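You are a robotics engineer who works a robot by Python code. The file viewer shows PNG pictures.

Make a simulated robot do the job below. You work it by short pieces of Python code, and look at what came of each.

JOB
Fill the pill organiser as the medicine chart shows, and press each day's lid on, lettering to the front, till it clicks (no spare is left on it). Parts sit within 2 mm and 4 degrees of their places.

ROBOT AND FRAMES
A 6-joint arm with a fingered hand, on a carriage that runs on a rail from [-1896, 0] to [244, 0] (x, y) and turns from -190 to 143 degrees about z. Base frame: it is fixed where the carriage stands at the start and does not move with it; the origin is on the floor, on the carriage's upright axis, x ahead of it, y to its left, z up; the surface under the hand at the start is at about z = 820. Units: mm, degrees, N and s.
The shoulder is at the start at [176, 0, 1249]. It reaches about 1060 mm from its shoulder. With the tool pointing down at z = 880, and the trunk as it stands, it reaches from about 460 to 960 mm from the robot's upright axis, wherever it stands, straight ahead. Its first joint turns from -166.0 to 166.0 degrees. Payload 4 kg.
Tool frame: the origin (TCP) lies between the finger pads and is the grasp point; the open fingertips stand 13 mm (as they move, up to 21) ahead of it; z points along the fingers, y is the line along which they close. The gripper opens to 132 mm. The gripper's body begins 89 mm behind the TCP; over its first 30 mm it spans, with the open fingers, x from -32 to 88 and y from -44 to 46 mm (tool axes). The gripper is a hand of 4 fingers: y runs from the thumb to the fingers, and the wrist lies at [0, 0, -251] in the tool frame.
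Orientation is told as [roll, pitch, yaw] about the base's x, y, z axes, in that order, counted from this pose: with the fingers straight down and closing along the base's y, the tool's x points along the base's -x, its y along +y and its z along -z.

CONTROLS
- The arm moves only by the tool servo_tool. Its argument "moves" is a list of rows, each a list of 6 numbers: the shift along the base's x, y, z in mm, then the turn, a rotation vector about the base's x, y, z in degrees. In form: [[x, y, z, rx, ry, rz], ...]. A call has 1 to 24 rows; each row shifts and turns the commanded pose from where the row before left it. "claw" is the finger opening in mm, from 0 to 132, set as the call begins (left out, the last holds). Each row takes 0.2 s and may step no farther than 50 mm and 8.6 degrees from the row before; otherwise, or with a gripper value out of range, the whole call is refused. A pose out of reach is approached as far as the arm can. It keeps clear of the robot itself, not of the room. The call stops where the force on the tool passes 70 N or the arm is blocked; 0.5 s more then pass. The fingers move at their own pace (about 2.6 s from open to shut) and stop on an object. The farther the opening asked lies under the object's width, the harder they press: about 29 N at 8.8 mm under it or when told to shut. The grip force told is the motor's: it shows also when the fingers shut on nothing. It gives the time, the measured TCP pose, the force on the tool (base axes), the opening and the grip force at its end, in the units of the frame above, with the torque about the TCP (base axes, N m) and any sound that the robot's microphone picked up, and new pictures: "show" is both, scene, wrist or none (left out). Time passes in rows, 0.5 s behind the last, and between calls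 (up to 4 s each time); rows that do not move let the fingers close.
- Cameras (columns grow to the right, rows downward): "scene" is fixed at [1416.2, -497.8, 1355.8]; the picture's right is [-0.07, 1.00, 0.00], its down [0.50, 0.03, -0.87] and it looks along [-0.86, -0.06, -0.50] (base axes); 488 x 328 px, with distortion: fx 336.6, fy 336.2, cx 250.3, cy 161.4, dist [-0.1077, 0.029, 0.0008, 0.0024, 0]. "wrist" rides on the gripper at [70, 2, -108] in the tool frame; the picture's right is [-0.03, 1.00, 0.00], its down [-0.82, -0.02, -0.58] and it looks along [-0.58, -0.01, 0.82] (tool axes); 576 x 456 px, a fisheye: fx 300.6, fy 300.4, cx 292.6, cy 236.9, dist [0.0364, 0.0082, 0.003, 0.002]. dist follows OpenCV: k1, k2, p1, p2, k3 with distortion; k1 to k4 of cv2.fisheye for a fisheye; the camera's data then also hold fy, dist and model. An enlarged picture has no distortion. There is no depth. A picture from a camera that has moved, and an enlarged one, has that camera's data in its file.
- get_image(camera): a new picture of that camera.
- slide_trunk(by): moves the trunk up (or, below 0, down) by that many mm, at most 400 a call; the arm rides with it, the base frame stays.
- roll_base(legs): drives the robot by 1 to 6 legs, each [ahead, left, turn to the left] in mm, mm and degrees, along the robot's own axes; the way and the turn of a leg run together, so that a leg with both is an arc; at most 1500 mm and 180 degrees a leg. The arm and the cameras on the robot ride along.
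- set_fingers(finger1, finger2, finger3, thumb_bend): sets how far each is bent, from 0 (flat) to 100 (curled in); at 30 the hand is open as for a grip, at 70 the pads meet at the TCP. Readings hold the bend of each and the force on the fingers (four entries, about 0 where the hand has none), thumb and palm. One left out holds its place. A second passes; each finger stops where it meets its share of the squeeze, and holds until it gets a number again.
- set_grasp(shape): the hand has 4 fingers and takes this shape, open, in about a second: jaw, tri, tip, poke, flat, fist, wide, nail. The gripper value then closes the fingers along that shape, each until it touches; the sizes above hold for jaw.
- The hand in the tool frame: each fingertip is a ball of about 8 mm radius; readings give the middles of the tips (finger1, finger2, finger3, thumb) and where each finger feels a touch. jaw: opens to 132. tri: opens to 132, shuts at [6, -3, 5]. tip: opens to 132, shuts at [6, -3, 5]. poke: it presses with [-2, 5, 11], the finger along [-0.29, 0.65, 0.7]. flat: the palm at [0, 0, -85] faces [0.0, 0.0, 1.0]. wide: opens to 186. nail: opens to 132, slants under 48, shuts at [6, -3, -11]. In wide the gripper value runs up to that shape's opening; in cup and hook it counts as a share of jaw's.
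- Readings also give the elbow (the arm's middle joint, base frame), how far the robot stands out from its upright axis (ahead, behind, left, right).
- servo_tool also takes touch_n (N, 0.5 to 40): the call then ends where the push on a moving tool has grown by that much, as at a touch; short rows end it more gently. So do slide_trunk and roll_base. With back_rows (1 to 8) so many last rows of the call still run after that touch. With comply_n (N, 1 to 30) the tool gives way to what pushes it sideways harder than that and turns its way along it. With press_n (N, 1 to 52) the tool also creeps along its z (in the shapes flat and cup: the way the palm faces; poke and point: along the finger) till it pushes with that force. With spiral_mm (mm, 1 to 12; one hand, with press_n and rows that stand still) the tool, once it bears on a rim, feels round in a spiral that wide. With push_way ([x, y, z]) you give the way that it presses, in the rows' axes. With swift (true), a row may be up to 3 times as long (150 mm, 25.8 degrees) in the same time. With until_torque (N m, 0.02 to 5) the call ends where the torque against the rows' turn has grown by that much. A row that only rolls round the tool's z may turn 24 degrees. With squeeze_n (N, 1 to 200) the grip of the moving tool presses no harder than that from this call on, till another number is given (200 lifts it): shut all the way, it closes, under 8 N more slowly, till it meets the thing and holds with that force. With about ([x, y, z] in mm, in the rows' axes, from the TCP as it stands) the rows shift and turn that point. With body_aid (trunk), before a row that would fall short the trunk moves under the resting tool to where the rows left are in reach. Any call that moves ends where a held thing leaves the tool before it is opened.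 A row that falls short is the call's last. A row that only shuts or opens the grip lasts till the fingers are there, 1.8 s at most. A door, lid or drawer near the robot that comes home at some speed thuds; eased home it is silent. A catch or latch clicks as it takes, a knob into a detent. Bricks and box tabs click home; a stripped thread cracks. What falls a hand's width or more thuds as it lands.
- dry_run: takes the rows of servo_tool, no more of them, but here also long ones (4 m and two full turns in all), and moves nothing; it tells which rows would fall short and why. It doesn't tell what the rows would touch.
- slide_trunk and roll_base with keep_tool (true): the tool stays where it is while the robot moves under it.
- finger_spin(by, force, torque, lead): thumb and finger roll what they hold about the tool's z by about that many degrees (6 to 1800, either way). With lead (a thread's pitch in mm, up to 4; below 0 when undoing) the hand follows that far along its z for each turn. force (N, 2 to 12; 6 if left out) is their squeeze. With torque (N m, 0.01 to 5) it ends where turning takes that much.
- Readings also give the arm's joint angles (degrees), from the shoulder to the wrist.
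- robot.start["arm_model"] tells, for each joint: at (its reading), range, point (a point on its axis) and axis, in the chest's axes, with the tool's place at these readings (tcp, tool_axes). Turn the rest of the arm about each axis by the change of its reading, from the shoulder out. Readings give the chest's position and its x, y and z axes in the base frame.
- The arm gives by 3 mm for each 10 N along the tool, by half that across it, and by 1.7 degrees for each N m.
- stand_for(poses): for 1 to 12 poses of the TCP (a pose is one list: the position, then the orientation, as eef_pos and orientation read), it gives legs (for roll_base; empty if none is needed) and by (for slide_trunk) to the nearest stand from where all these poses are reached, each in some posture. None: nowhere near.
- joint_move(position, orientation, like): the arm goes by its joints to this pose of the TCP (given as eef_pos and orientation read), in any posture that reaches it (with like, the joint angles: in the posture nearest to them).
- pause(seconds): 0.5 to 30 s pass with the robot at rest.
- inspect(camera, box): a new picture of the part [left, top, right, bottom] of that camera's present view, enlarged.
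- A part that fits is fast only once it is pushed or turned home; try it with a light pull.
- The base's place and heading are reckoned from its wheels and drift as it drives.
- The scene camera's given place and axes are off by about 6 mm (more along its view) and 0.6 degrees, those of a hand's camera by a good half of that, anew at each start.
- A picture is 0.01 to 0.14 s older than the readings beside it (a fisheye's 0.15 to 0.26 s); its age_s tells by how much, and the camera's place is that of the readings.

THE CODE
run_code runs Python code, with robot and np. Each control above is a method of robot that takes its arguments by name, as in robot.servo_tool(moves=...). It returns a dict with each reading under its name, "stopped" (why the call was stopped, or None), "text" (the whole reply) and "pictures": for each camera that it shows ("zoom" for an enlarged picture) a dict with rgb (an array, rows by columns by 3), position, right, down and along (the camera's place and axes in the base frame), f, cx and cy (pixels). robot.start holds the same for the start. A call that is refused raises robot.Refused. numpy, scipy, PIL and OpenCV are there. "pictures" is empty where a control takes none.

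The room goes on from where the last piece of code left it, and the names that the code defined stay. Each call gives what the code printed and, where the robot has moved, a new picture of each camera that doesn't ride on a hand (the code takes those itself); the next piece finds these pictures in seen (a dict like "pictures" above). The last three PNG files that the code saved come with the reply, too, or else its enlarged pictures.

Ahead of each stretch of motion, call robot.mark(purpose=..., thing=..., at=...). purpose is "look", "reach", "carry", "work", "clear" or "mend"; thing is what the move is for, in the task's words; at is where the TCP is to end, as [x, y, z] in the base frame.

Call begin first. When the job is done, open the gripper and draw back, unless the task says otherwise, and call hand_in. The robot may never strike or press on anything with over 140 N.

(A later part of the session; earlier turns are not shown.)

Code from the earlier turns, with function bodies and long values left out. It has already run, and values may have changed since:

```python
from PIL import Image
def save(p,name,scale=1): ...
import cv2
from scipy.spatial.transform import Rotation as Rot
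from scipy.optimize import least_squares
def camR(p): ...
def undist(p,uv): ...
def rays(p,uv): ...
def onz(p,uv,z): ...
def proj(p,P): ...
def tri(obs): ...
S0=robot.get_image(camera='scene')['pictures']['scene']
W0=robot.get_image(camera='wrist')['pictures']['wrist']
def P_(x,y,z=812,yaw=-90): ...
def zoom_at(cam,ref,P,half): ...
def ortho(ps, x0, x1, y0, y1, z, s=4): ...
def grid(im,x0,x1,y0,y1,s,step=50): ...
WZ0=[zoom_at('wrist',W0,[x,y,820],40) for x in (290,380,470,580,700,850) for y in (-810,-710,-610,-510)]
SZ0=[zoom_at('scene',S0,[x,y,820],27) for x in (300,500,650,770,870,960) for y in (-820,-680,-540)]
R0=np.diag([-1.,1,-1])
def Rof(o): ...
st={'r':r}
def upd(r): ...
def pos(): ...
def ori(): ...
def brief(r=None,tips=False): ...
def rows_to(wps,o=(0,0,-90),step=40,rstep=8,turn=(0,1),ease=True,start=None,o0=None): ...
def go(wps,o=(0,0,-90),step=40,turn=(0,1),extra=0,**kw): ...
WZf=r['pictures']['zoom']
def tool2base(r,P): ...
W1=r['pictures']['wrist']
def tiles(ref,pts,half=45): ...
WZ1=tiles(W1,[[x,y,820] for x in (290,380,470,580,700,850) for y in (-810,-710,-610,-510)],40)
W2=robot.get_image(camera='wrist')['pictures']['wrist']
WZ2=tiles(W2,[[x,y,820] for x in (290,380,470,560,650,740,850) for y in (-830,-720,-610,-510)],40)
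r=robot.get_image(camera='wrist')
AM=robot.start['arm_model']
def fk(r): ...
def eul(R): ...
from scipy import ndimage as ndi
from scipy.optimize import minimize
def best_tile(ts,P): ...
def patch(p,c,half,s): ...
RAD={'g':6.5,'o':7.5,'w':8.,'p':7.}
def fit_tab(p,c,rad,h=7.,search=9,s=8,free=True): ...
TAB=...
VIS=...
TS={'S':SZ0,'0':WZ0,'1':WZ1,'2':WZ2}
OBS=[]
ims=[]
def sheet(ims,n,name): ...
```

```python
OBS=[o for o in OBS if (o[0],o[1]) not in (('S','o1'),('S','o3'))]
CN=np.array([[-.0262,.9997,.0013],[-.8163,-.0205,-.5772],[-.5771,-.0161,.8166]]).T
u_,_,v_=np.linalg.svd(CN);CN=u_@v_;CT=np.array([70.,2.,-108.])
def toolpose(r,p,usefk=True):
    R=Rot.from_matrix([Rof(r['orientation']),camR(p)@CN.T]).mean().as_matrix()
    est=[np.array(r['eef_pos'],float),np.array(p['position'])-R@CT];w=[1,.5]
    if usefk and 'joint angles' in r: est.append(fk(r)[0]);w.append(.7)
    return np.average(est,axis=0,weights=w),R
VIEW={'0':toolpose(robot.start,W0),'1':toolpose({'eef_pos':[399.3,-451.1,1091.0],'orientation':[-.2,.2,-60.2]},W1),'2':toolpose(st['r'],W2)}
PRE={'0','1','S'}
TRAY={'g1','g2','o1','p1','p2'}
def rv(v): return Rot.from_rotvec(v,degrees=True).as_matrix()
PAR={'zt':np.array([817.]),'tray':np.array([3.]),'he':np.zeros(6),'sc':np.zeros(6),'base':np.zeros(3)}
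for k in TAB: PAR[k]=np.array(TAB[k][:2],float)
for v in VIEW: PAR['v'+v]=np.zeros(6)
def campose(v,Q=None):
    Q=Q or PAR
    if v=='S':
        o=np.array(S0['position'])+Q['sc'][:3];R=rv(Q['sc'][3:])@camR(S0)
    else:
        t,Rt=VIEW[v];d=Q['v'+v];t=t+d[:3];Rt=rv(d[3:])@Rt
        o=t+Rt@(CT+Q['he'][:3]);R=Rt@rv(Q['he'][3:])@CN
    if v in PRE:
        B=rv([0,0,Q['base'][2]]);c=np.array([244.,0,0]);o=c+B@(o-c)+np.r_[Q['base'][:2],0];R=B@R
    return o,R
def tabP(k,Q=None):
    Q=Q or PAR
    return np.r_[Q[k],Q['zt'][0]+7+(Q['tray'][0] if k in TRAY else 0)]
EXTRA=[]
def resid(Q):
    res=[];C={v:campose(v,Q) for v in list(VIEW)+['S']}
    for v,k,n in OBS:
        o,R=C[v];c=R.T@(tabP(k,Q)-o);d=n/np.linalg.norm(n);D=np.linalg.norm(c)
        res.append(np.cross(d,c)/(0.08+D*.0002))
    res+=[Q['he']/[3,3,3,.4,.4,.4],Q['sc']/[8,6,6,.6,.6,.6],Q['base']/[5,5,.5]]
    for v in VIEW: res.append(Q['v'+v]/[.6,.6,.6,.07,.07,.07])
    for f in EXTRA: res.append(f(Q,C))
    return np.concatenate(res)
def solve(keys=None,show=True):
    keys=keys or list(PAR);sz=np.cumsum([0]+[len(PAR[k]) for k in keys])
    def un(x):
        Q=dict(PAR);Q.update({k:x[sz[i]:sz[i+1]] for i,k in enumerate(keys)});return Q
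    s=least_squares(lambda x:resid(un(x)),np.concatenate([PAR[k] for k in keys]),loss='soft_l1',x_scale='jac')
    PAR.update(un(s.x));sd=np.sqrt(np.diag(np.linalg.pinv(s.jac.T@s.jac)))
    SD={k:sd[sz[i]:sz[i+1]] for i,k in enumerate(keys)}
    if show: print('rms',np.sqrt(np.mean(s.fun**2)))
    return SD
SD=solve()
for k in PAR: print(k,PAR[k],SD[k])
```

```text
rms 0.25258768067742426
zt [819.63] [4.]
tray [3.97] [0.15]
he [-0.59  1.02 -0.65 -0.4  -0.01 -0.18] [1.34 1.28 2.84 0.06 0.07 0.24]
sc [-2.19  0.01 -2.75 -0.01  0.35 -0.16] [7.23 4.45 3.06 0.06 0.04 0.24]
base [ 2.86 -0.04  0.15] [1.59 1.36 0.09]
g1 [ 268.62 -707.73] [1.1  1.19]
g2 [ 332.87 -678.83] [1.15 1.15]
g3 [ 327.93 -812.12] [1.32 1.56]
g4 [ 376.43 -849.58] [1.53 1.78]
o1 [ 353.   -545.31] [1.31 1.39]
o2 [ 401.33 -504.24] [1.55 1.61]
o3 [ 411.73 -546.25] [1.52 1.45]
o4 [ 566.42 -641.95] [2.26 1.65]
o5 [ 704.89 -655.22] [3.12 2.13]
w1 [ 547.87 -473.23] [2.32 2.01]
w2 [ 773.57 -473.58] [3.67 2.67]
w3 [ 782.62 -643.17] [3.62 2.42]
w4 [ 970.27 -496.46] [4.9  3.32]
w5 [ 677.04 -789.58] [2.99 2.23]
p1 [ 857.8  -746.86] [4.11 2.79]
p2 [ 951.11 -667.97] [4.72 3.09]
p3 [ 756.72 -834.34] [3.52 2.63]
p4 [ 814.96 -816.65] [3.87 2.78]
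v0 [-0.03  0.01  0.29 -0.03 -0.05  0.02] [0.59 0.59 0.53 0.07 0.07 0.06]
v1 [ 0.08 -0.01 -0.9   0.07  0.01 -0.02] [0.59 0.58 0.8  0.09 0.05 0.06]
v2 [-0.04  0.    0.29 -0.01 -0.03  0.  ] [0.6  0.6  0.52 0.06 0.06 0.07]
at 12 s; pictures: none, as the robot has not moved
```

```python
def cal(p,v):
    o,R=campose(v);q=dict(p);q.update(position=o,right=R[:,0],down=R[:,1],along=R[:,2]);return q
def calT(v): return [cal(p,v) for p in TS[v]]
def toolcam(p):
    R=rv(PAR['he'][3:])@CN;q=dict(p);q.update(position=CT+PAR['he'][:3],right=R[:,0],down=R[:,1],along=R[:,2]);return q
q=toolcam(W2)
for nme,uv,x in [('DIP r',(821,365),27),('PIP r',(995,458),28),('PIP r out',(1048,480),26),('DIP l',(339,372),27),('PIP l out',(135,510),22),('DIP fr',(786,530),-9),('DIP fl',(383,536),-9)]:
    d=rays(q,np.array(uv)/2)[0];o=q['position'];print(nme,o+d*(x-o[0])/d[0])
q=toolcam(WZf)
for nme,uv in [('r',(739,405)),('l',(421,425)),('fr',(721,760)),('fl',(461,765))]:
    d=rays(q,(np.array(uv)+.5)/2-.5)[0];o=q['position'];print(nme,o+d*(-11-o[2])/d[2],o+d*(-8-o[2])/d[2])
def fromortho(v,uv,z=817):
    P=np.array([1020-uv[0]/2,-900+uv[1]/2,z]);p,_=best_tile(TS[v],P);return cal(p,v),proj(p,P)[0]
pts={'rimBL':{'0':(507,580),'S':(693,600),'2':(533,604)},'rimBR':{'0':(1038,585),'S':(1208,602),'2':(1063,607),'1':(1073,570)},'rimFR':{'0':(1038,728),'S':(1208,742),'2':(1063,751),'1':(1073,718)},'rimFL':{'0':(507,725),'S':(693,742),'2':(532,749),'1':(534,713)},
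'plBL':{'0':(530,555),'S':(549,566),'2':(537,573)},'plBR':{'0':(1141,560),'S':(1153,570),'2':(1143,575),'1':(1152,562)},'plFR':{'0':(1143,784),'S':(1152,791),'2':(1141,797),'1':(1151,788)},'plFL':{'0':(530,778),'S':(549,788),'2':(536,794)},
'sunFL':{'0':(696,426),'S':(723,439),'2':(702,444),'1':(707,427)},'sunFR':{'0':(764,426),'S':(793,439),'2':(768,444),'1':(775,427)},'sunBR':{'0':(765,291),'S':(793,305),'1':(775,291)},'sunBL':{'0':(696,291),'S':(724,305),'1':(707,291)}}
for k,d in pts.items():
    X,e=tri([fromortho(v,uv) for v,uv in d.items()]);print(k,X,np.round(e,1))
ims=[]
for v in 'S012':
    im=ortho(calT(v),620,790,-775,-665,829,5);ims.append(grid(im,620,790,-775,-665,5,10))
sheet(ims,2,'o1.png')
```

```text
DIP r [ 27.    43.5  -17.47]
PIP r [ 28.    59.87 -48.42]
PIP r out [ 26.    69.01 -51.33]
DIP l [ 27.   -41.34 -15.51]
PIP l out [ 22.   -67.11 -48.58]
DIP fr [ -9.    42.61 -19.11]
DIP fl [ -9.   -39.98 -18.35]
r [ 20.53  14.52 -11.  ] [19.03 14.87 -8.  ]
l [ 19.39 -11.42 -11.  ] [ 17.86 -11.86  -8.  ]
fr [-17.77  14.35 -11.  ] [-20.45  14.7   -8.  ]
fl [-17.71 -11.08 -11.  ] [-20.39 -11.51  -8.  ]
rimBL [ 722.4  -590.25  854.81] [0.1 0.2 0.3]
rimBR [ 479.89 -589.38  855.01] [0.2 0.1 0.1 0.2]
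rimFR [ 479.78 -523.9   854.78] [0.2 0.1 0.3 0.5]
rimFL [ 722.62 -524.21  855.01] [0.2 0.4 0.3 0.5]
plBL [ 751.77 -612.32  824.33] [0.  0.2 0.2]
plBR [ 450.53 -611.15  824.85] [0.2 0.3 0.3 0.2]
plFR [ 450.59 -501.48  824.18] [0.7 0.3 0.5 0.3]
plFL [ 751.83 -502.6   824.44] [0.1 0.2 0.3]
sunFL [ 667.7  -675.07  826.39] [0.1 0.2 0.2 0.1]
sunFR [ 634.08 -674.81  827.08] [0.3 0.2 0.5 0.1]
sunBR [ 633.86 -740.7   826.81] [0.4 0.1 0.4]
sunBL [ 667.55 -740.8   826.52] [0.2 0.  0.1]
at 12 s; pictures: o1.png
```

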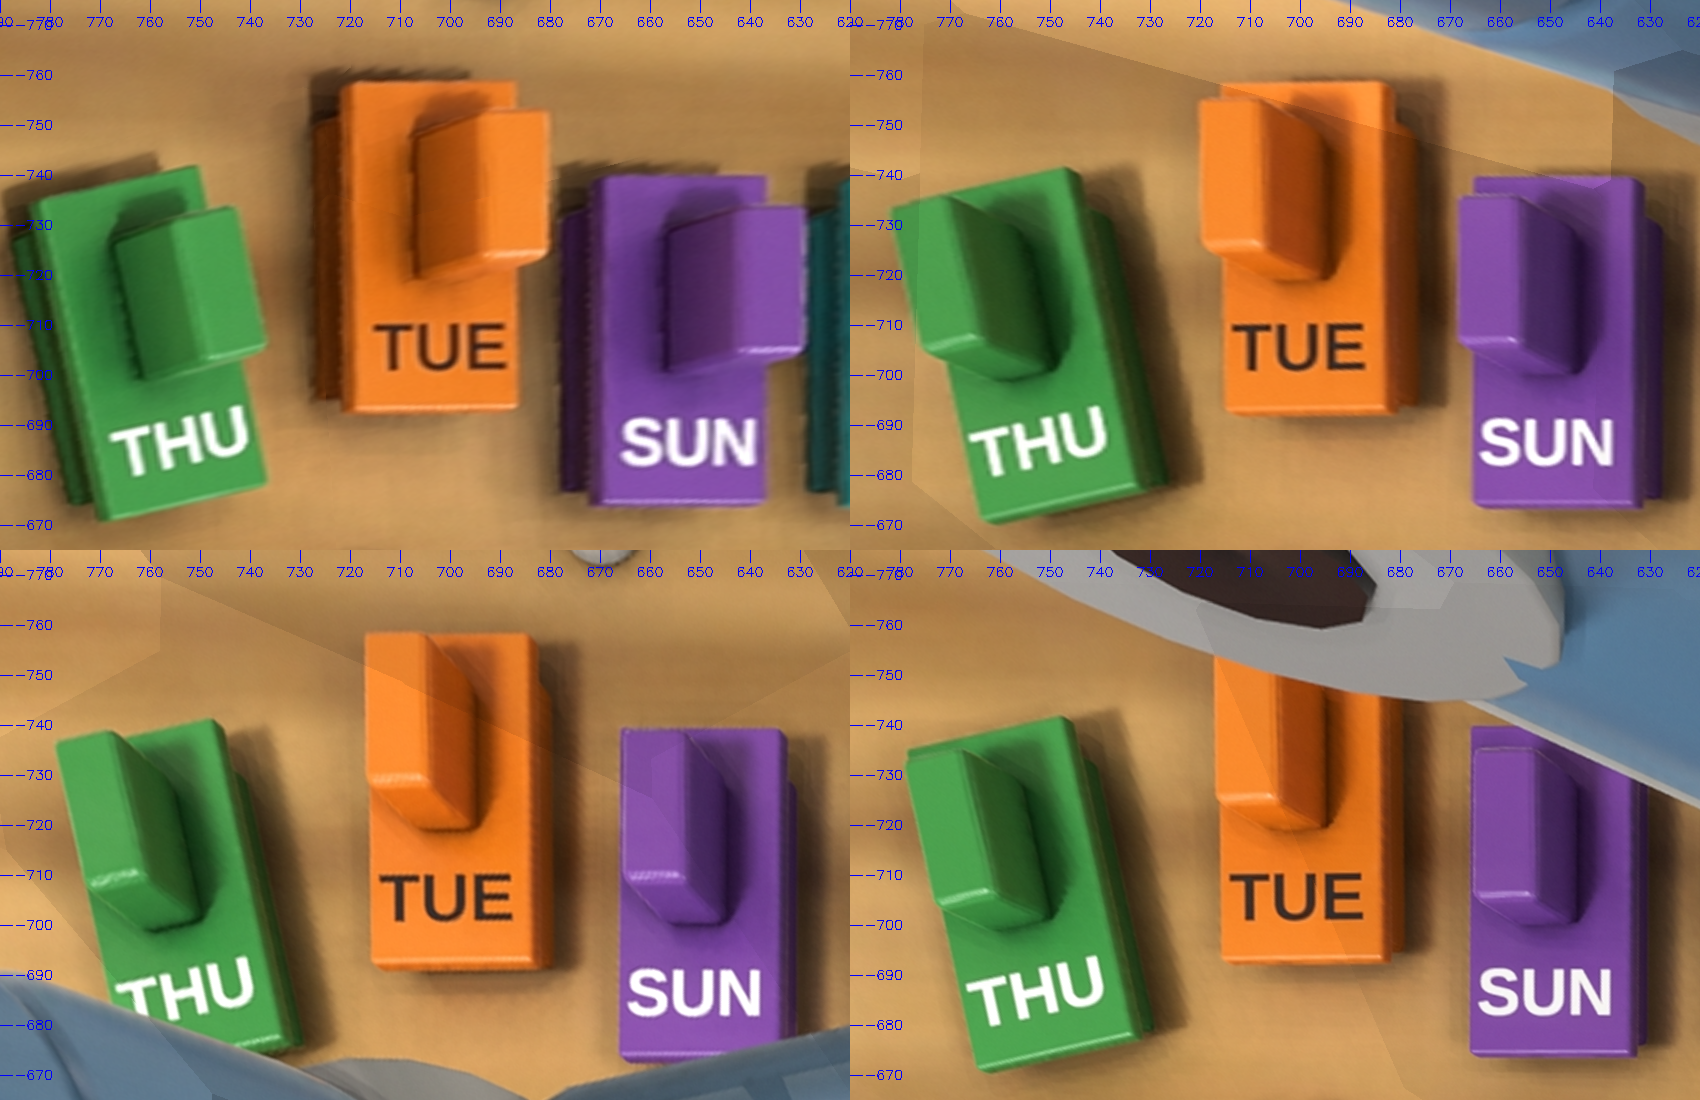

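```python
FING=[]
q=toolcam(WZf)
for uv,tp in [((739,405),(18,1)),((421,425),(18,-1)),((721,760),(-18,1)),((461,765),(-18,-1))]:
    FING.append((undist(WZf,(np.array(uv)+.5)/2-.5)[0],tp))
def fres(Q,C):
    R=rv(Q['he'][3:])@CN;o=CT+Q['he'][:3];X=[]
    for n,tp in FING:
        d=R@n;X.append(o+d*(-10.5-o[2])/d[2])
    X=np.array(X)
    return np.array([X[:,1].mean()/.4,X[:,0].mean()/1.,((X[0,0]+X[1,0]-X[2,0]-X[3,0])/2-36)/1.2])
EXTRA=[fres]
SD=solve()
for k in ('zt','he','base','o3','o2'): print(k,PAR[k],SD[k])
print(fres(PAR,None))
ims=[]
for v,z in (('S',828),('2',828),('0',828),('1',828)):
    im=ortho(calT(v),330,500,-610,-460,z,4);ims.append(grid(im,330,500,-610,-460,4,10))
sheet(ims,2,'o1.png')
```

```text
rms 0.28866223838862043
zt [821.73] [2.52]
he [-1.64 -0.51  0.07 -0.4  -0.01 -0.24] [1.19 0.54 1.81 0.06 0.07 0.23]
base [ 1.7  -0.25  0.15] [1.41 1.36 0.09]
o3 [ 409.95 -547.08] [0.89 1.32]
o2 [ 399.58 -505.39] [0.91 1.46]
[0.36 0.2  1.35]
at 12 s; pictures: o1.png
```

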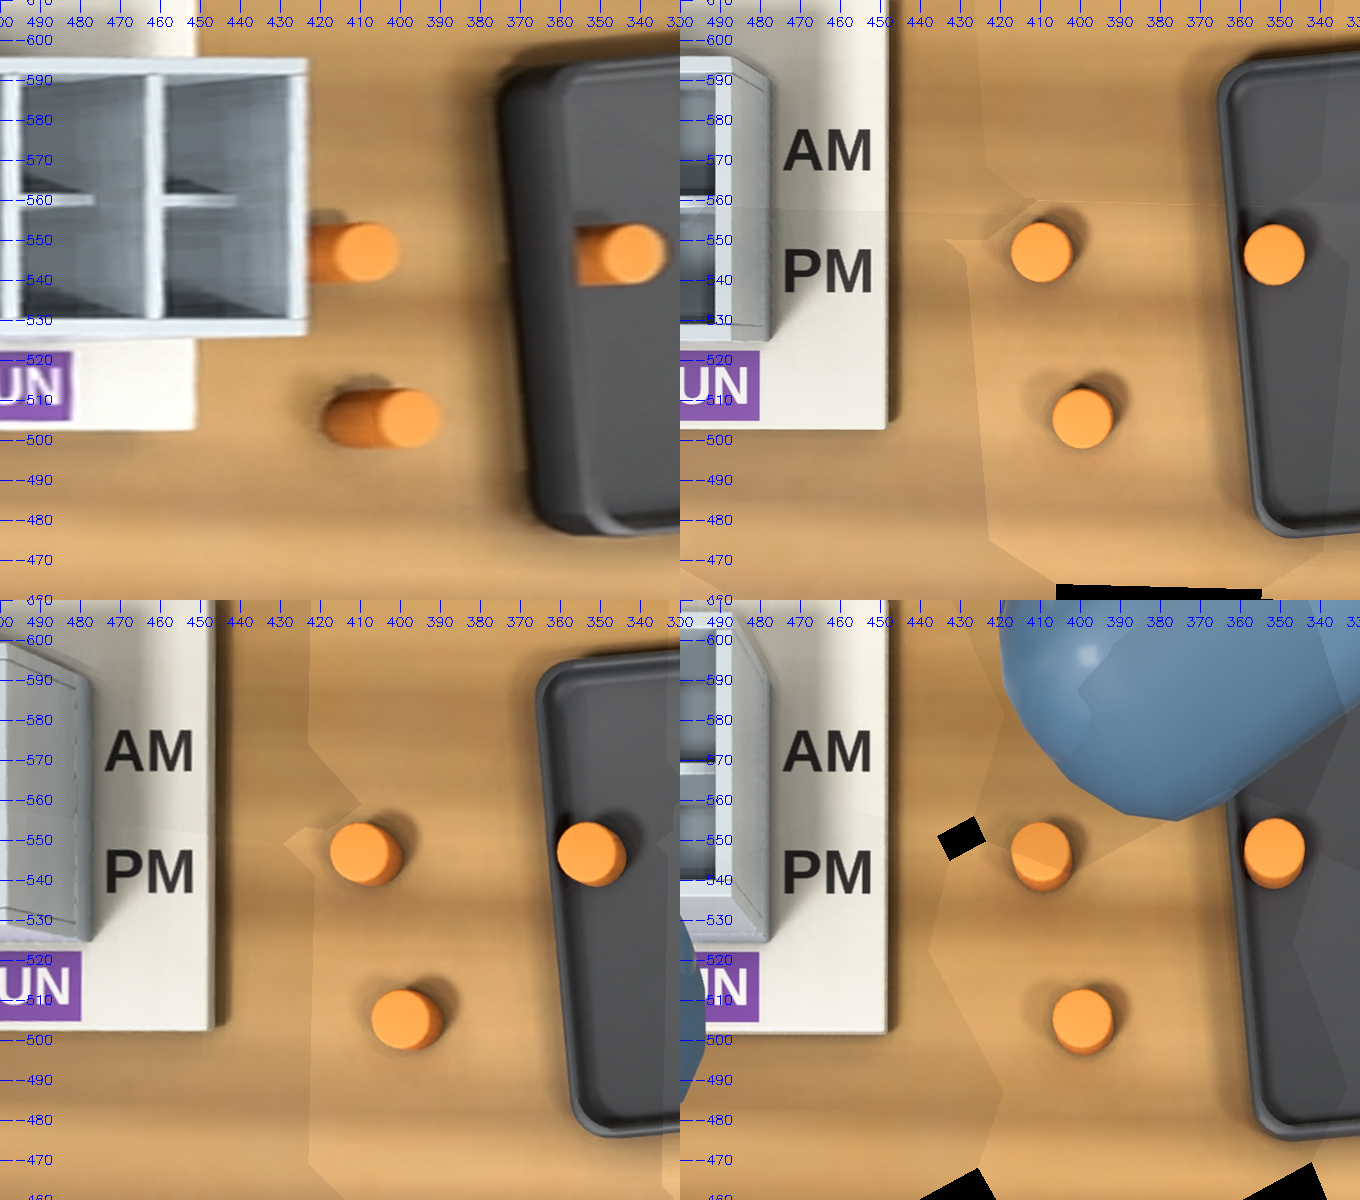

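```python
def tcp_for(P,o,pair=1,z=-11): return np.asarray(P,float)-Rof(o)@np.array([18.*pair,0,z])
def pinch(pair=1,r=None,z=-11):
    r=r or st['r'];return tool2base(r,[18.*pair,0,z])
def addview(v,keys,show=True,search=5):
    W=robot.get_image(camera='wrist')['pictures']['wrist'];VIEW[v]=toolpose(st['r'],W);PAR['v'+v]=np.zeros(6);TS[v]=[];WV[v]=W
    Wc=cal(W,v);ims=[]
    for k in keys:
        c=tabP(k);uv=proj(Wc,c)[0]
        if not(25<uv[0]<550 and 25<uv[1]<430): continue
        D=np.linalg.norm(c-Wc['position'])
        p=zoom_at('wrist',Wc,c,max(40,22*300/D));TS[v].append(p);pc=cal(p,v)
        X,rr,hh,sc,vis=fit_tab(pc,c,RAD[k[0]],search=search,free=False)
        ok=sc>3.6 and abs(rr-RAD[k[0]])<.45
        if show: print(v,k,X,'d',(X-c)[:2],round(rr,2),round(sc,2),ok)
        if ok: OBS.append((v,k,undist(pc,proj(pc,X))[0]))
        vis=cv2.resize(vis,(300,300),interpolation=cv2.INTER_AREA);cv2.putText(vis,v+k,(2,14),0,.5,(0,0,255),1);ims.append(vis)
    if show and ims: sheet(ims,min(5,len(ims)),'fits.png')
    return W
WV={}
o=(0,-6,-90);P=tabP('o3')
robot.mark(purpose='reach',thing='vitamin tablet',at=tcp_for([P[0],P[1],829],o).tolist())
go([tcp_for([P[0],P[1],875],o)],o=o,claw=25,extra=1);brief(tips=True)
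W=addview('3',['o1','o2','o3','g2','o4','w1','g1']);save(W,'w.png',2)
SD=solve()
for k in ('zt','he','base','o3','o2','v3'): print(k,PAR[k],SD[k])
print(VIEW['3'][0],fk(st['r'])[0],pinch())
```

```text
t 14.0 pos [410.4, -566.2, 865.8] ori [0.0, -5.8, -90.2] F [-1.2, 0.6, -0.6] M [0.01, 0.02, 0.03] open 24.5 grip 0.1 ff [0.0, 0.0, 0.0, 0.1, 0.1, 0.0] stop None
  tips [[18.0, 21.0, -11.0], [-17.5, 21.4, -10.9], [-18.1, -21.3, -11.0], [17.3, -20.9, -11.3]] j [75.9, 9.6, 0.0, 127.0, 2.5, 37.9, -107.6]
  >> joints allow a turn about the tool's z of: [280.0, -60.0]
3 o1 [ 353.16 -543.53  832.67] d [1.52 2.69] 6.97 6.82 False
3 o2 [ 399.48 -504.2   828.73] d [-0.1   1.18] 7.01 5.75 False
3 o3 [ 409.41 -544.55  828.73] d [-0.54  2.53] 6.95 5.49 False
3 g2 [ 332.04 -672.02  832.67] d [0.24 6.79] 6.29 2.03 False
3 o4 [ 559.37 -637.77  828.73] d [-4.27  4.18] 7.72 1.17 False
3 g1 [ 273.51 -710.9   832.67] d [ 5.48 -3.33] 6.08 1.78 False
rms 0.2841865203262381
zt [821.73] [2.52]
he [-1.64 -0.51  0.07 -0.4  -0.01 -0.24] [1.19 0.54 1.81 0.06 0.07 0.23]
base [ 1.7  -0.25  0.15] [1.41 1.36 0.09]
o3 [ 409.95 -547.08] [0.89 1.32]
o2 [ 399.58 -505.39] [0.91 1.46]
v3 [0. 0. 0. 0. 0. 0.] [0.6  0.6  0.6  0.07 0.07 0.07]
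[ 410.22 -566.32  865.8 ] [ 410.4  -566.28  865.51] [ 410.47 -547.18  874.92]
at 14 s; pictures: scene, fits.png, w.png
```

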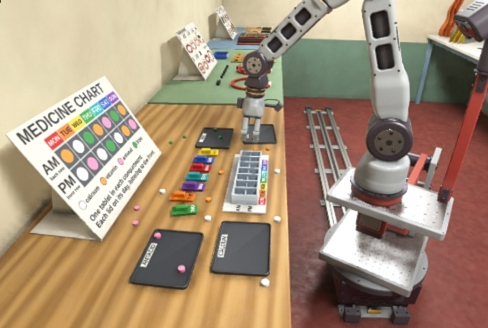

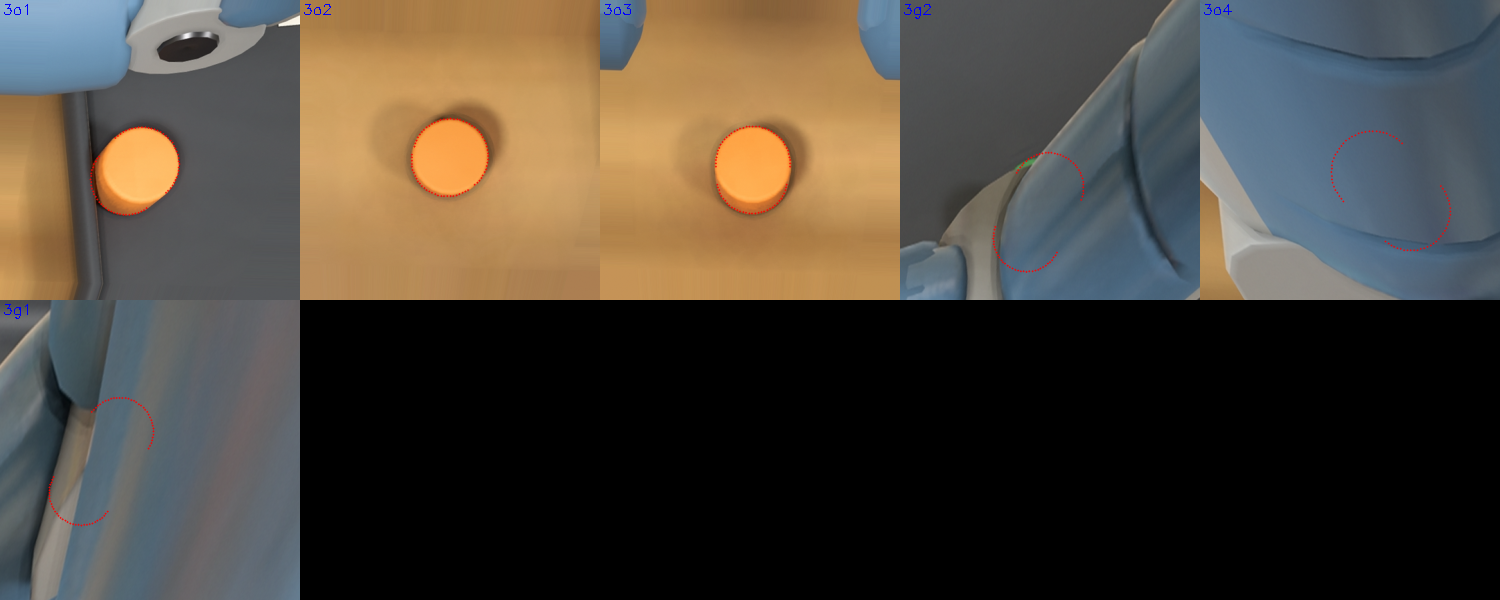

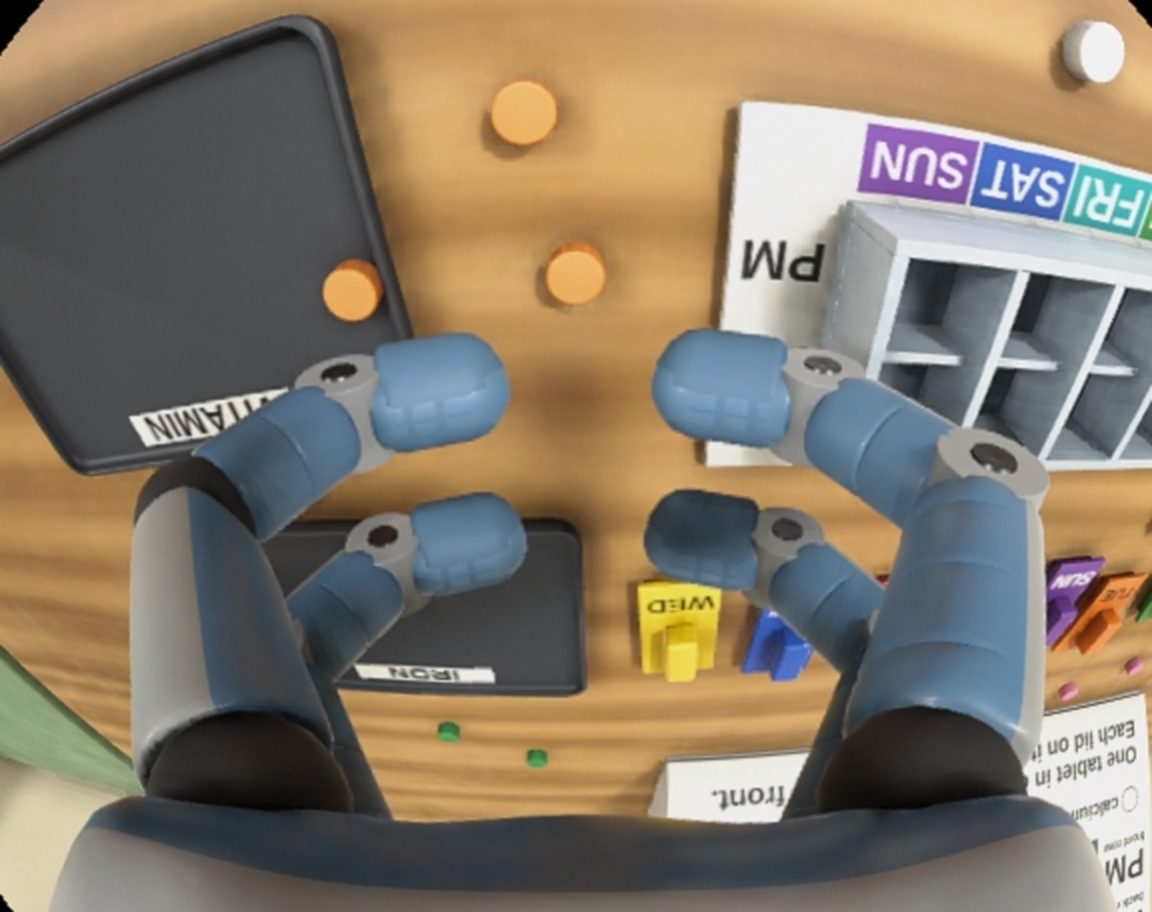

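```python
def addview(v,keys,show=True,search=5,tol=.45,smin=3.6,new=True):
    if new:
        W=robot.get_image(camera='wrist')['pictures']['wrist'];VIEW[v]=toolpose(st['r'],W);PAR['v'+v]=np.zeros(6);TS[v]=[];WV[v]=W
    W=WV[v];Wc=cal(W,v);ims=[]
    for k in keys:
        c=tabP(k);uv=proj(Wc,c)[0]
        if not(20<uv[0]<556 and 20<uv[1]<436): continue
        D=np.linalg.norm(c-Wc['position'])
        p=zoom_at('wrist',Wc,c,max(40,22*300/D));TS[v].append(p);pc=cal(p,v)
        X,rr,hh,sc,vis=fit_tab(pc,c,RAD[k[0]],search=search,free=False)
        ok=sc>smin and abs(rr-RAD[k[0]])<tol
        if show: print(v,k,X,'d',(X-c)[:2],round(rr,2),round(sc,2),ok)
        if ok:
            OBS[:]=[x for x in OBS if (x[0],x[1])!=(v,k)];OBS.append((v,k,undist(pc,proj(pc,X))[0]))
        vis=cv2.resize(vis,(300,300),interpolation=cv2.INTER_AREA);cv2.putText(vis,v+k,(2,14),0,.5,(0,0,255),1);ims.append(vis)
    if show and ims: sheet(ims,min(5,len(ims)),'fits.png')
    return W
addview('3',['o1','o2','o3'],tol=.8,new=False);solve()
addview('3',['o1','o2','o3','w1','g3','g4','p3','p4'],search=8,new=False);SD=solve()
for k in ('zt','he','base','o3','o2','v0','v1','v2','v3'): print(k,PAR[k],SD[k])
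print(fres(PAR,None))
```

```text
3 o1 [ 353.17 -543.53  832.67] d [1.52 2.69] 6.97 6.7 True
3 o2 [ 399.48 -504.2   828.73] d [-0.1   1.18] 7.01 5.76 True
3 o3 [ 409.41 -544.55  828.73] d [-0.54  2.53] 6.94 5.29 True
rms 0.38463953270702633
3 o1 [ 350.97 -545.09  828.33] d [0.05 0.17] 7.34 6.64 True
3 o2 [ 399.48 -503.95  824.39] d [ 0.03 -0.02] 7.36 5.75 True
3 o3 [ 409.84 -546.06  824.39] d [-0.07  0.07] 7.29 5.44 True
3 w1 [ 546.68 -472.8   824.39] d [-0.06 -0.29] 7.89 4.55 True
3 g3 [ 326.11 -812.02  824.39] d [0.05 1.59] 6.49 4.88 True
3 g4 [ 374.56 -849.37  824.39] d [-0.33  1.83] 6.52 4.68 True
3 p3 [ 756.46 -835.53  824.39] d [-0.67 -0.31] 7.0 3.92 True
rms 0.40345656280666253
zt [817.38] [2.45]
he [-0.45 -0.43 -1.05 -0.37 -0.02 -0.32] [1.1  0.6  1.85 0.05 0.05 0.24]
base [1.24 1.75 0.11] [1.74 1.13 0.09]
o3 [ 409.84 -546.12] [0.88 1.21]
o2 [ 399.35 -503.89] [0.92 1.25]
v0 [-1.05  0.03  0.13 -0.01 -0.02  0.02] [1.32 0.57 0.48 0.06 0.06 0.05]
v1 [ 1.04 -0.02 -1.52  0.08 -0.   -0.02] [1.24 0.56 0.83 0.09 0.05 0.05]
v2 [-0.62  0.08 -0.11  0.   -0.03 -0.05] [0.73 0.47 0.46 0.05 0.05 0.07]
v3 [ 0.57 -0.11  1.36 -0.03  0.05  0.05] [0.72 0.47 1.35 0.05 0.06 0.07]
[0.62 0.58 1.72]
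at 14 s; pictures: fits.png
```

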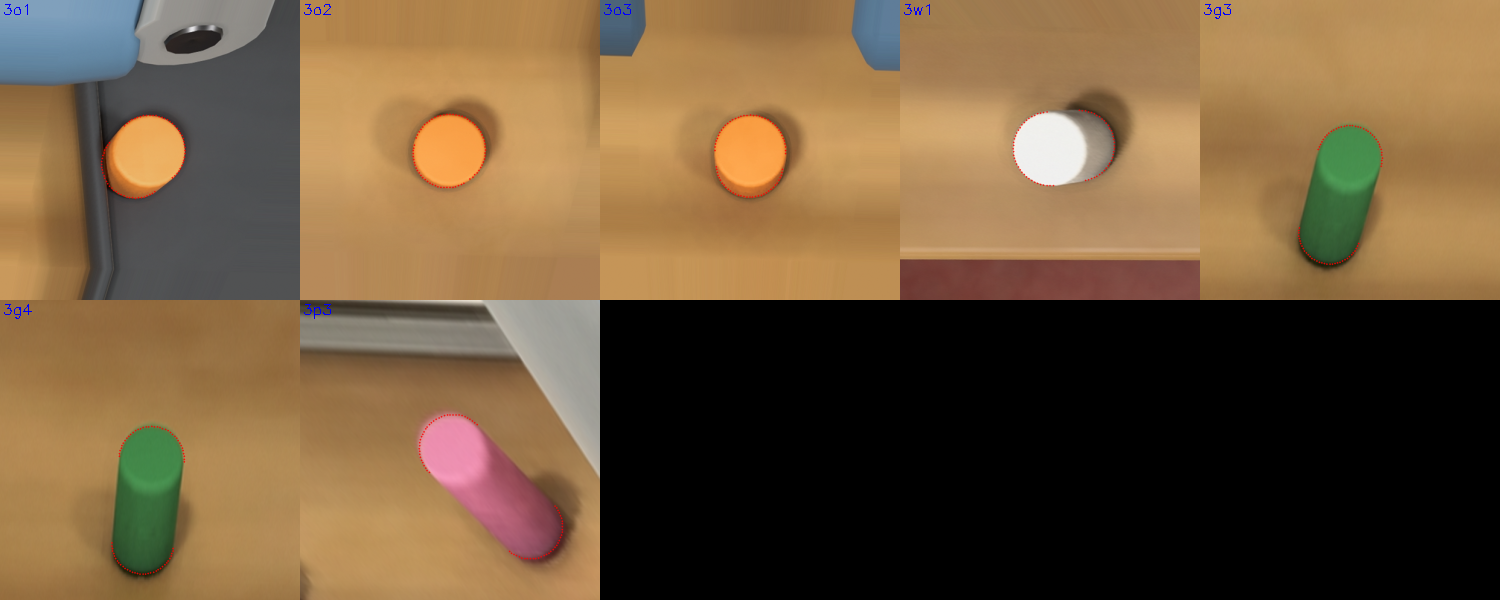

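```python
def true_tcp(v): return VIEW[v][0]+PAR['v'+v][:3]
def shift_for(v,target): return np.asarray(target)-true_tcp(v)
o=(0,-6,-90);P=tabP('o3')
tg=pos()+shift_for('3',tcp_for([P[0],P[1],PAR['zt'][0]+8+6],o));print(tg)
go([tg],o=o,step=20);brief()
upd(robot.servo_tool(moves=[[0]*6]*4,press_n=3,push_way=[0,0,-1]));brief(tips=True);print(pinch())
W=robot.get_image(camera='wrist')['pictures']['wrist']
p=robot.inspect(camera='wrist',box=[210,130,370,290])['pictures']['zoom'];save(p,'z1.png',1.5)
p=zoom_at('scene',S0,[410,-546,840],27);save(p,'z2.png',2)
```

```text
[ 409.46 -564.94  820.96]
t 15.2 pos [409.3, -563.6, 821.2] ori [0.1, -6.3, -89.7] F [0.4, 0.3, -1.1] M [0.0, 0.04, 0.01] open 24.5 grip 0.1 ff [0.0, 0.0, 0.0, 0.0, 0.0, 0.0] stop None
  >> joints allow a turn about the tool's z of: [280.0, -60.0]
t 16.6 pos [408.9, -564.2, 818.7] ori [0.2, -6.2, -89.7] F [0.5, -0.9, 1.9] M [0.03, -0.11, -0.01] open 25.3 grip 0.0 ff [2.1, 0.1, 0.0, 0.0, 0.2, 0.1] stop None
  tips [[17.8, 19.8, -11.0], [-17.5, 21.4, -10.9], [-18.1, -21.3, -11.0], [18.3, -19.2, -10.7]] j [76.2, 14.2, 0.0, 130.1, 3.8, 29.8, -109.8]
  >> mean force: [0.08, 0.06, 1.3]
  >> touch: [[18.5, 37.7, -9.1], -, -, -]
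  >> joints allow a turn about the tool's z of: [280.0, -60.0]
[ 408.76 -545.12  827.69]
at 17 s; pictures: scene, z1.png, z2.png
```

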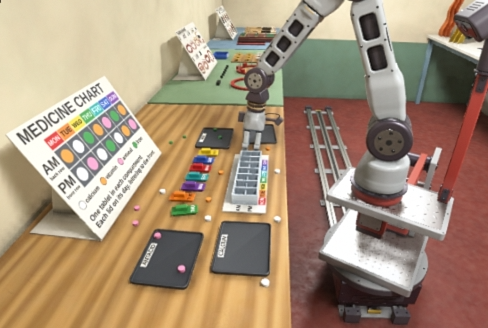

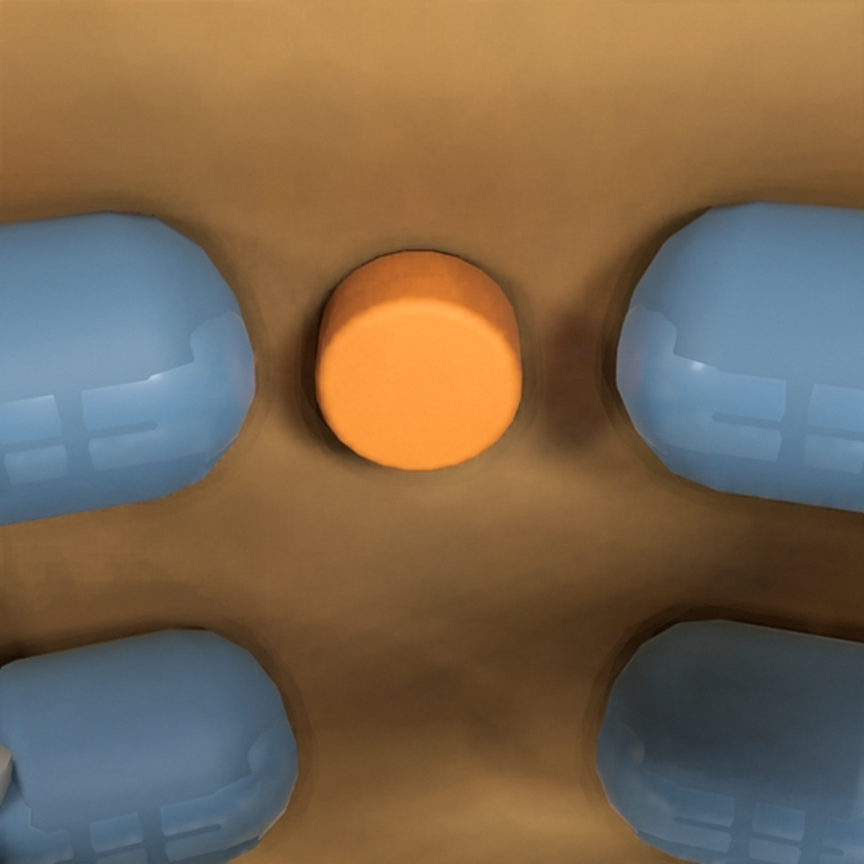

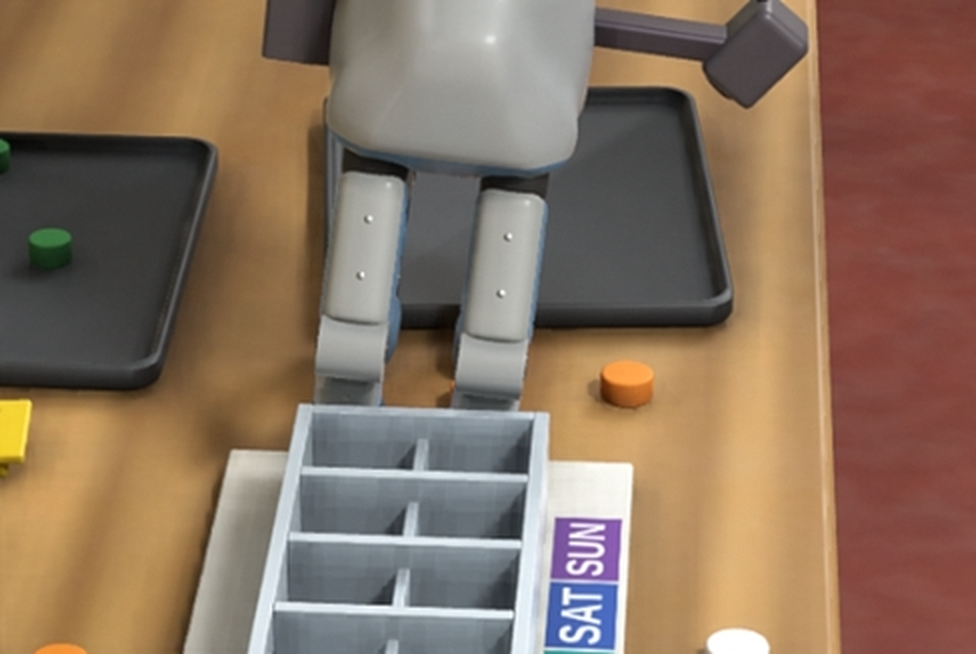

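```python
addview('4',['o1','o2','o3'],tol=.8);SD=solve()
for k in ('zt','he','base','o3','o2','v0','v1','v2','v3','v4'): print(k,PAR[k],SD[k])
def totool(v,P):
    t,Rt=VIEW[v];d=PAR['v'+v];return (np.asarray(P)-t-d[:3])@(rv(d[3:])@Rt)
print(totool('4',tabP('o3')),totool('4',[449.5,-546,PAR['zt'][0]+4]),VIEW['4'][0],fk(st['r'])[0])
p=robot.inspect(camera='wrist',box=[300,130,460,290])['pictures']['zoom'];save(p,'z1.png',1.5)
p=robot.inspect(camera='wrist',box=[120,130,280,290])['pictures']['zoom'];save(p,'z2.png',1.5)
```

```text
4 o1 [ 347.56 -547.28  828.35] d [-3.22 -2.01] 7.25 3.34 False
4 o2 [ 397.67 -505.27  824.38] d [-1.68 -1.37] 7.55 5.71 True
4 o3 [ 408.48 -548.7   824.38] d [-1.36 -2.59] 7.53 5.57 True
rms 0.49760785373452016
zt [819.98] [1.76]
he [-1.01 -0.48 -0.53 -0.37 -0.03 -0.32] [1.02 0.56 1.71 0.05 0.05 0.24]
base [1.06 0.64 0.11] [1.39 0.98 0.08]
o3 [ 409.25 -546.63] [0.68 1.15]
o2 [ 398.82 -504.72] [0.74 1.16]
v0 [-0.53  0.05  0.08 -0.01 -0.02  0.02] [0.76 0.57 0.48 0.06 0.06 0.05]
v1 [ 0.63 -0.06 -1.25  0.08 -0.   -0.02] [0.79 0.56 0.78 0.09 0.05 0.05]
v2 [-0.86  0.01  0.16 -0.   -0.04 -0.04] [0.56 0.46 0.43 0.05 0.06 0.07]
v3 [ 0.01 -0.44  3.32 -0.03  0.05  0.06] [0.5  0.45 0.63 0.05 0.06 0.07]
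v4 [ 0.73  0.41 -0.29 -0.    0.   -0.01] [0.51 0.47 0.66 0.07 0.07 0.07]
[ 16.52  -1.05 -10.23] [17.26 39.19 -7.15] [ 409.7  -564.57  818.88] [ 410.03 -565.18  819.29]
at 17 s; pictures: fits.png, z1.png, z2.png
```

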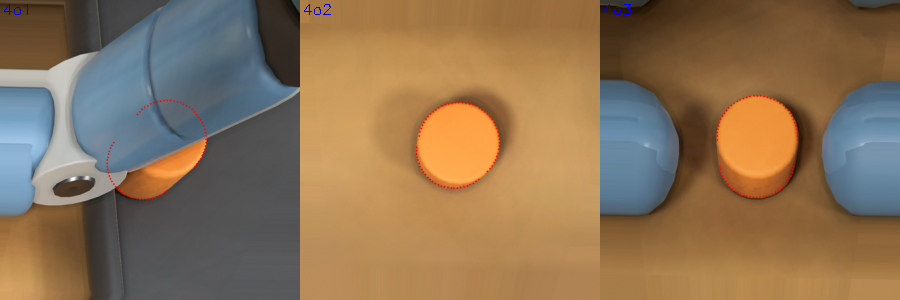

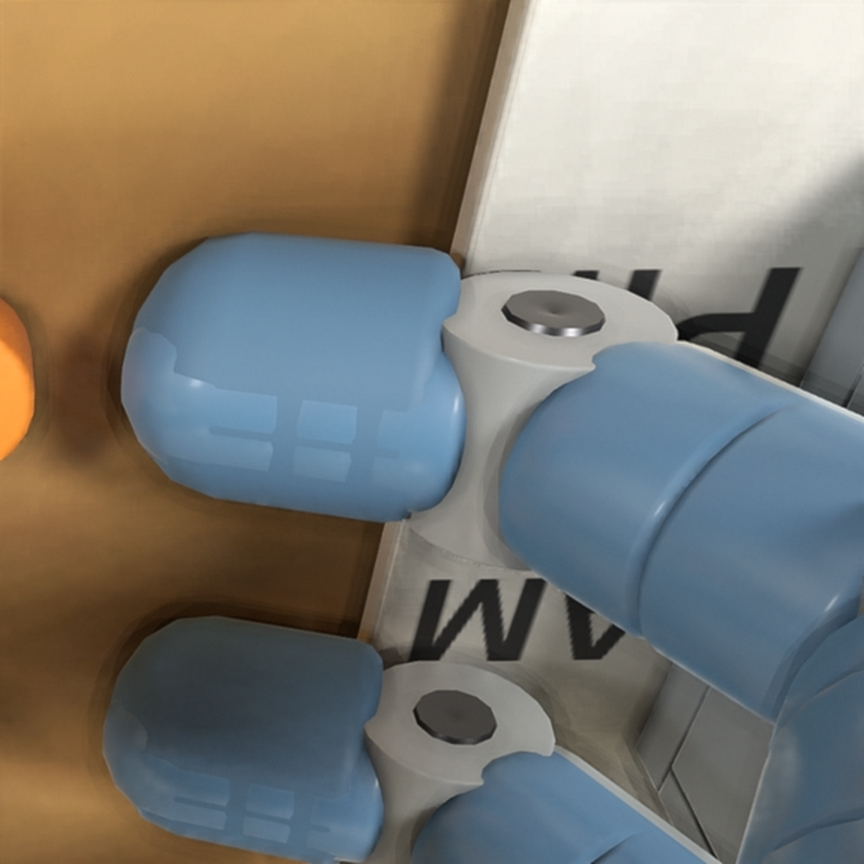

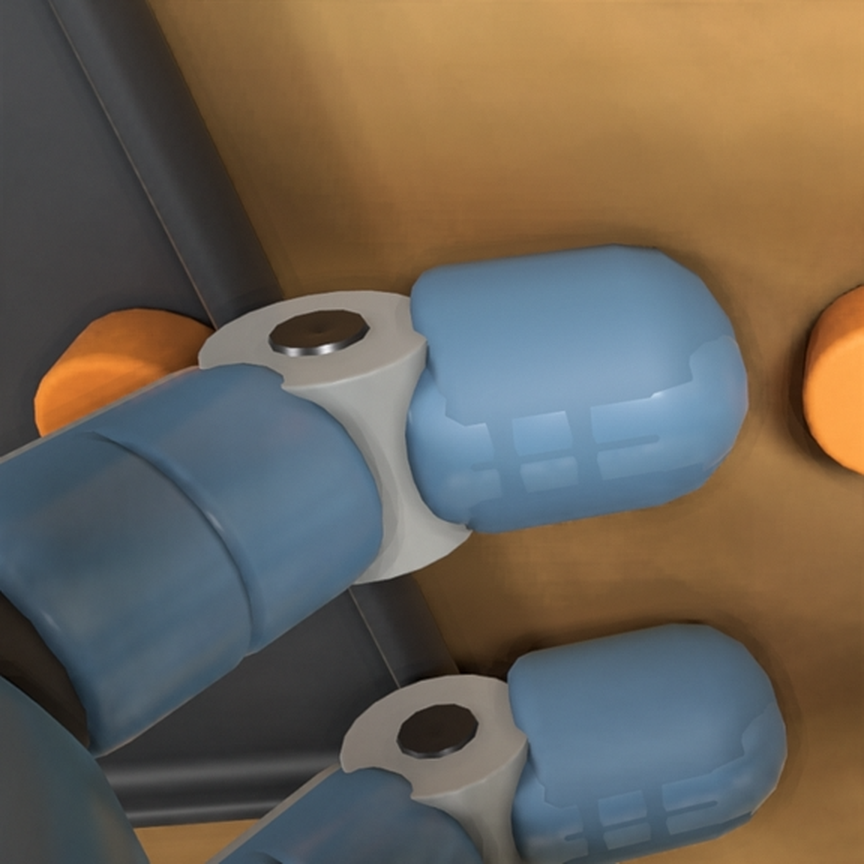

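```python
VSIG={'3':np.array([1,1,4,.1,.1,.1]),'1':np.array([1,1,1.5,.1,.1,.1]),'2':np.array([1.5,1,.6,.1,.1,.1])}
def resid(Q):
    res=[];C={v:campose(v,Q) for v in list(VIEW)+['S']}
    for v,k,n in OBS:
        o,R=C[v];c=R.T@(tabP(k,Q)-o);d=n/np.linalg.norm(n);D=np.linalg.norm(c)
        res.append(np.cross(d,c)/(0.08+D*.0002))
    res+=[Q['he']/[3,3,3,.4,.4,.4],Q['sc']/[8,6,6,.6,.6,.6],Q['base']/[5,5,.5]]
    for v in VIEW: res.append(Q['v'+v]/VSIG.get(v,np.array([.6,.6,.6,.1,.1,.1])))
    for f in EXTRA: res.append(f(Q,C))
    return np.concatenate(res)
SD=solve()
for k in ('zt','he','base','v3','v4'): print(k,PAR[k],SD[k])
upd(robot.servo_tool(moves=[[0]*6]*2,claw=0,squeeze_n=5,press_n=3,push_way=[0,0,-1]));brief(tips=True)
p=robot.inspect(camera='wrist',box=[210,130,370,290])['pictures']['zoom'];save(p,'z1.png',1.5)
```

```text
rms 0.26751887742011615
zt [820.21] [1.78]
he [-1.3  -0.5  -0.23 -0.37 -0.03 -0.25] [1.14 0.53 1.77 0.07 0.06 0.23]
base [0.38 0.41 0.1 ] [1.63 1.25 0.1 ]
v3 [-0.39 -0.6   3.64 -0.02  0.06  0.06] [0.59 0.52 0.58 0.06 0.07 0.08]
v4 [ 0.32  0.22 -0.01 -0.    0.   -0.01] [0.59 0.52 0.57 0.1  0.1  0.09]
t 17.7 pos [408.6, -564.3, 818.8] ori [0.2, -6.3, -89.8] F [0.6, 0.4, 1.7] M [0.02, -0.07, 0.02] open 7.6 grip 2.9 ff [2.8, 0.0, 0.0, 0.0, 1.1, 0.0] stop None
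  tips [[17.4, 13.5, -10.6], [-17.6, 7.1, -10.8], [-18.2, -7.1, -10.8], [18.2, -13.8, -10.6]] j [76.3, 14.2, 0.0, 130.1, 3.9, 29.9, -109.9]
  >> mean force: [0.81, 0.26, 3.7]
  >> touch: [[19.2, 38.0, -9.2], -, -, [18.9, -8.3, -6.6]]
  >> joints allow a turn about the tool's z of: [280.0, -60.0]
at 18 s; pictures: scene, z1.png
```

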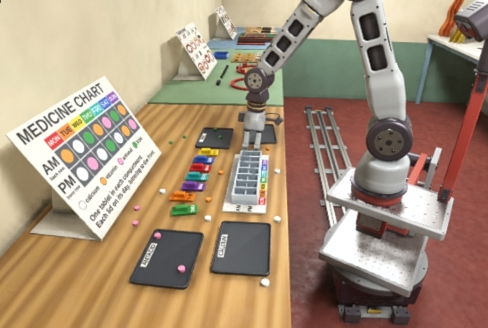

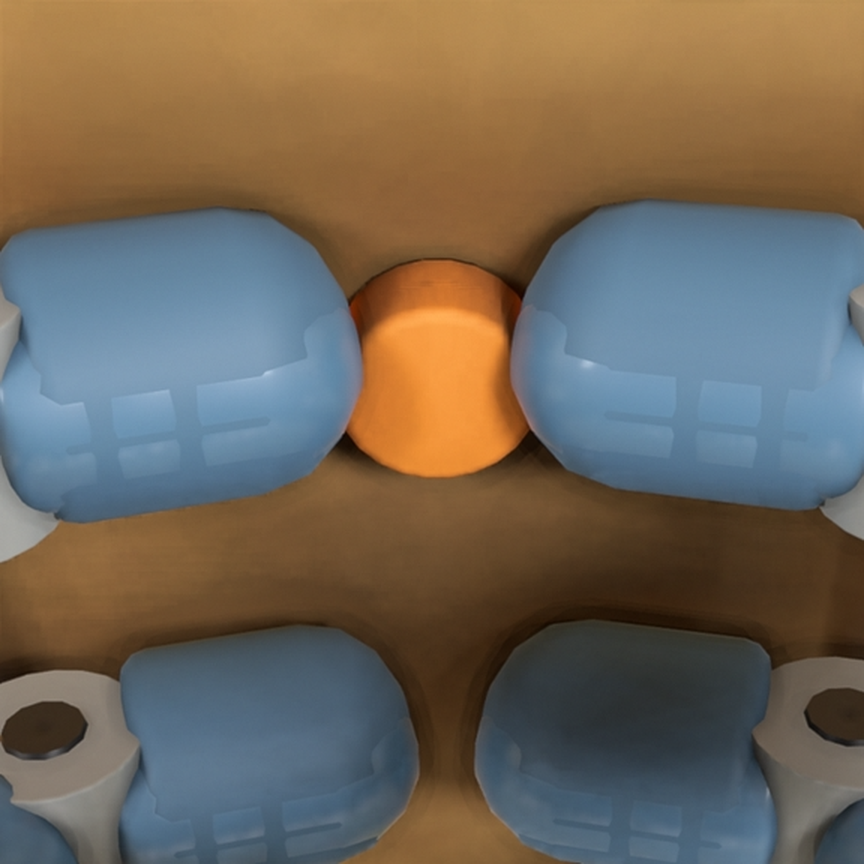

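```python
robot.mark(purpose='carry',thing='vitamin tablet to SUN AM',at=[498,-590,858])
upd(robot.servo_tool(moves=[[0,0,4,0,0,0]]+[[0,0,8,0,0,0]]*2+[[0,0,14,0,0,0],[0,0,14,0,0,0]]));brief(tips=True)
p=robot.inspect(camera='wrist',box=[210,130,370,290])['pictures']['zoom'];save(p,'z1.png',1.5)
p=zoom_at('scene',S0,[410,-546,870],27);save(p,'z2.png',2)
```

```text
t 19.3 pos [409.5, -565.8, 865.9] ori [0.0, -6.3, -89.7] F [0.7, 0.1, 0.5] M [0.01, 0.03, 0.0] open 4.3 grip 3.2 ff [3.4, 0.0, 0.1, 0.0, 3.5, 0.0] stop None
  tips [[17.6, 11.4, -11.7], [-17.3, 6.3, -10.9], [-17.9, -6.1, -11.8], [18.2, -12.9, -10.0]] j [76.2, 9.2, 0.0, 127.5, 3.0, 37.3, -108.8]
  >> touch: [[16.7, 6.1, -8.9], -, -, [16.9, -7.3, -10.3]]
  >> joints allow a turn about the tool's z of: [280.0, -60.0]
at 19 s; pictures: scene, z1.png, z2.png
```

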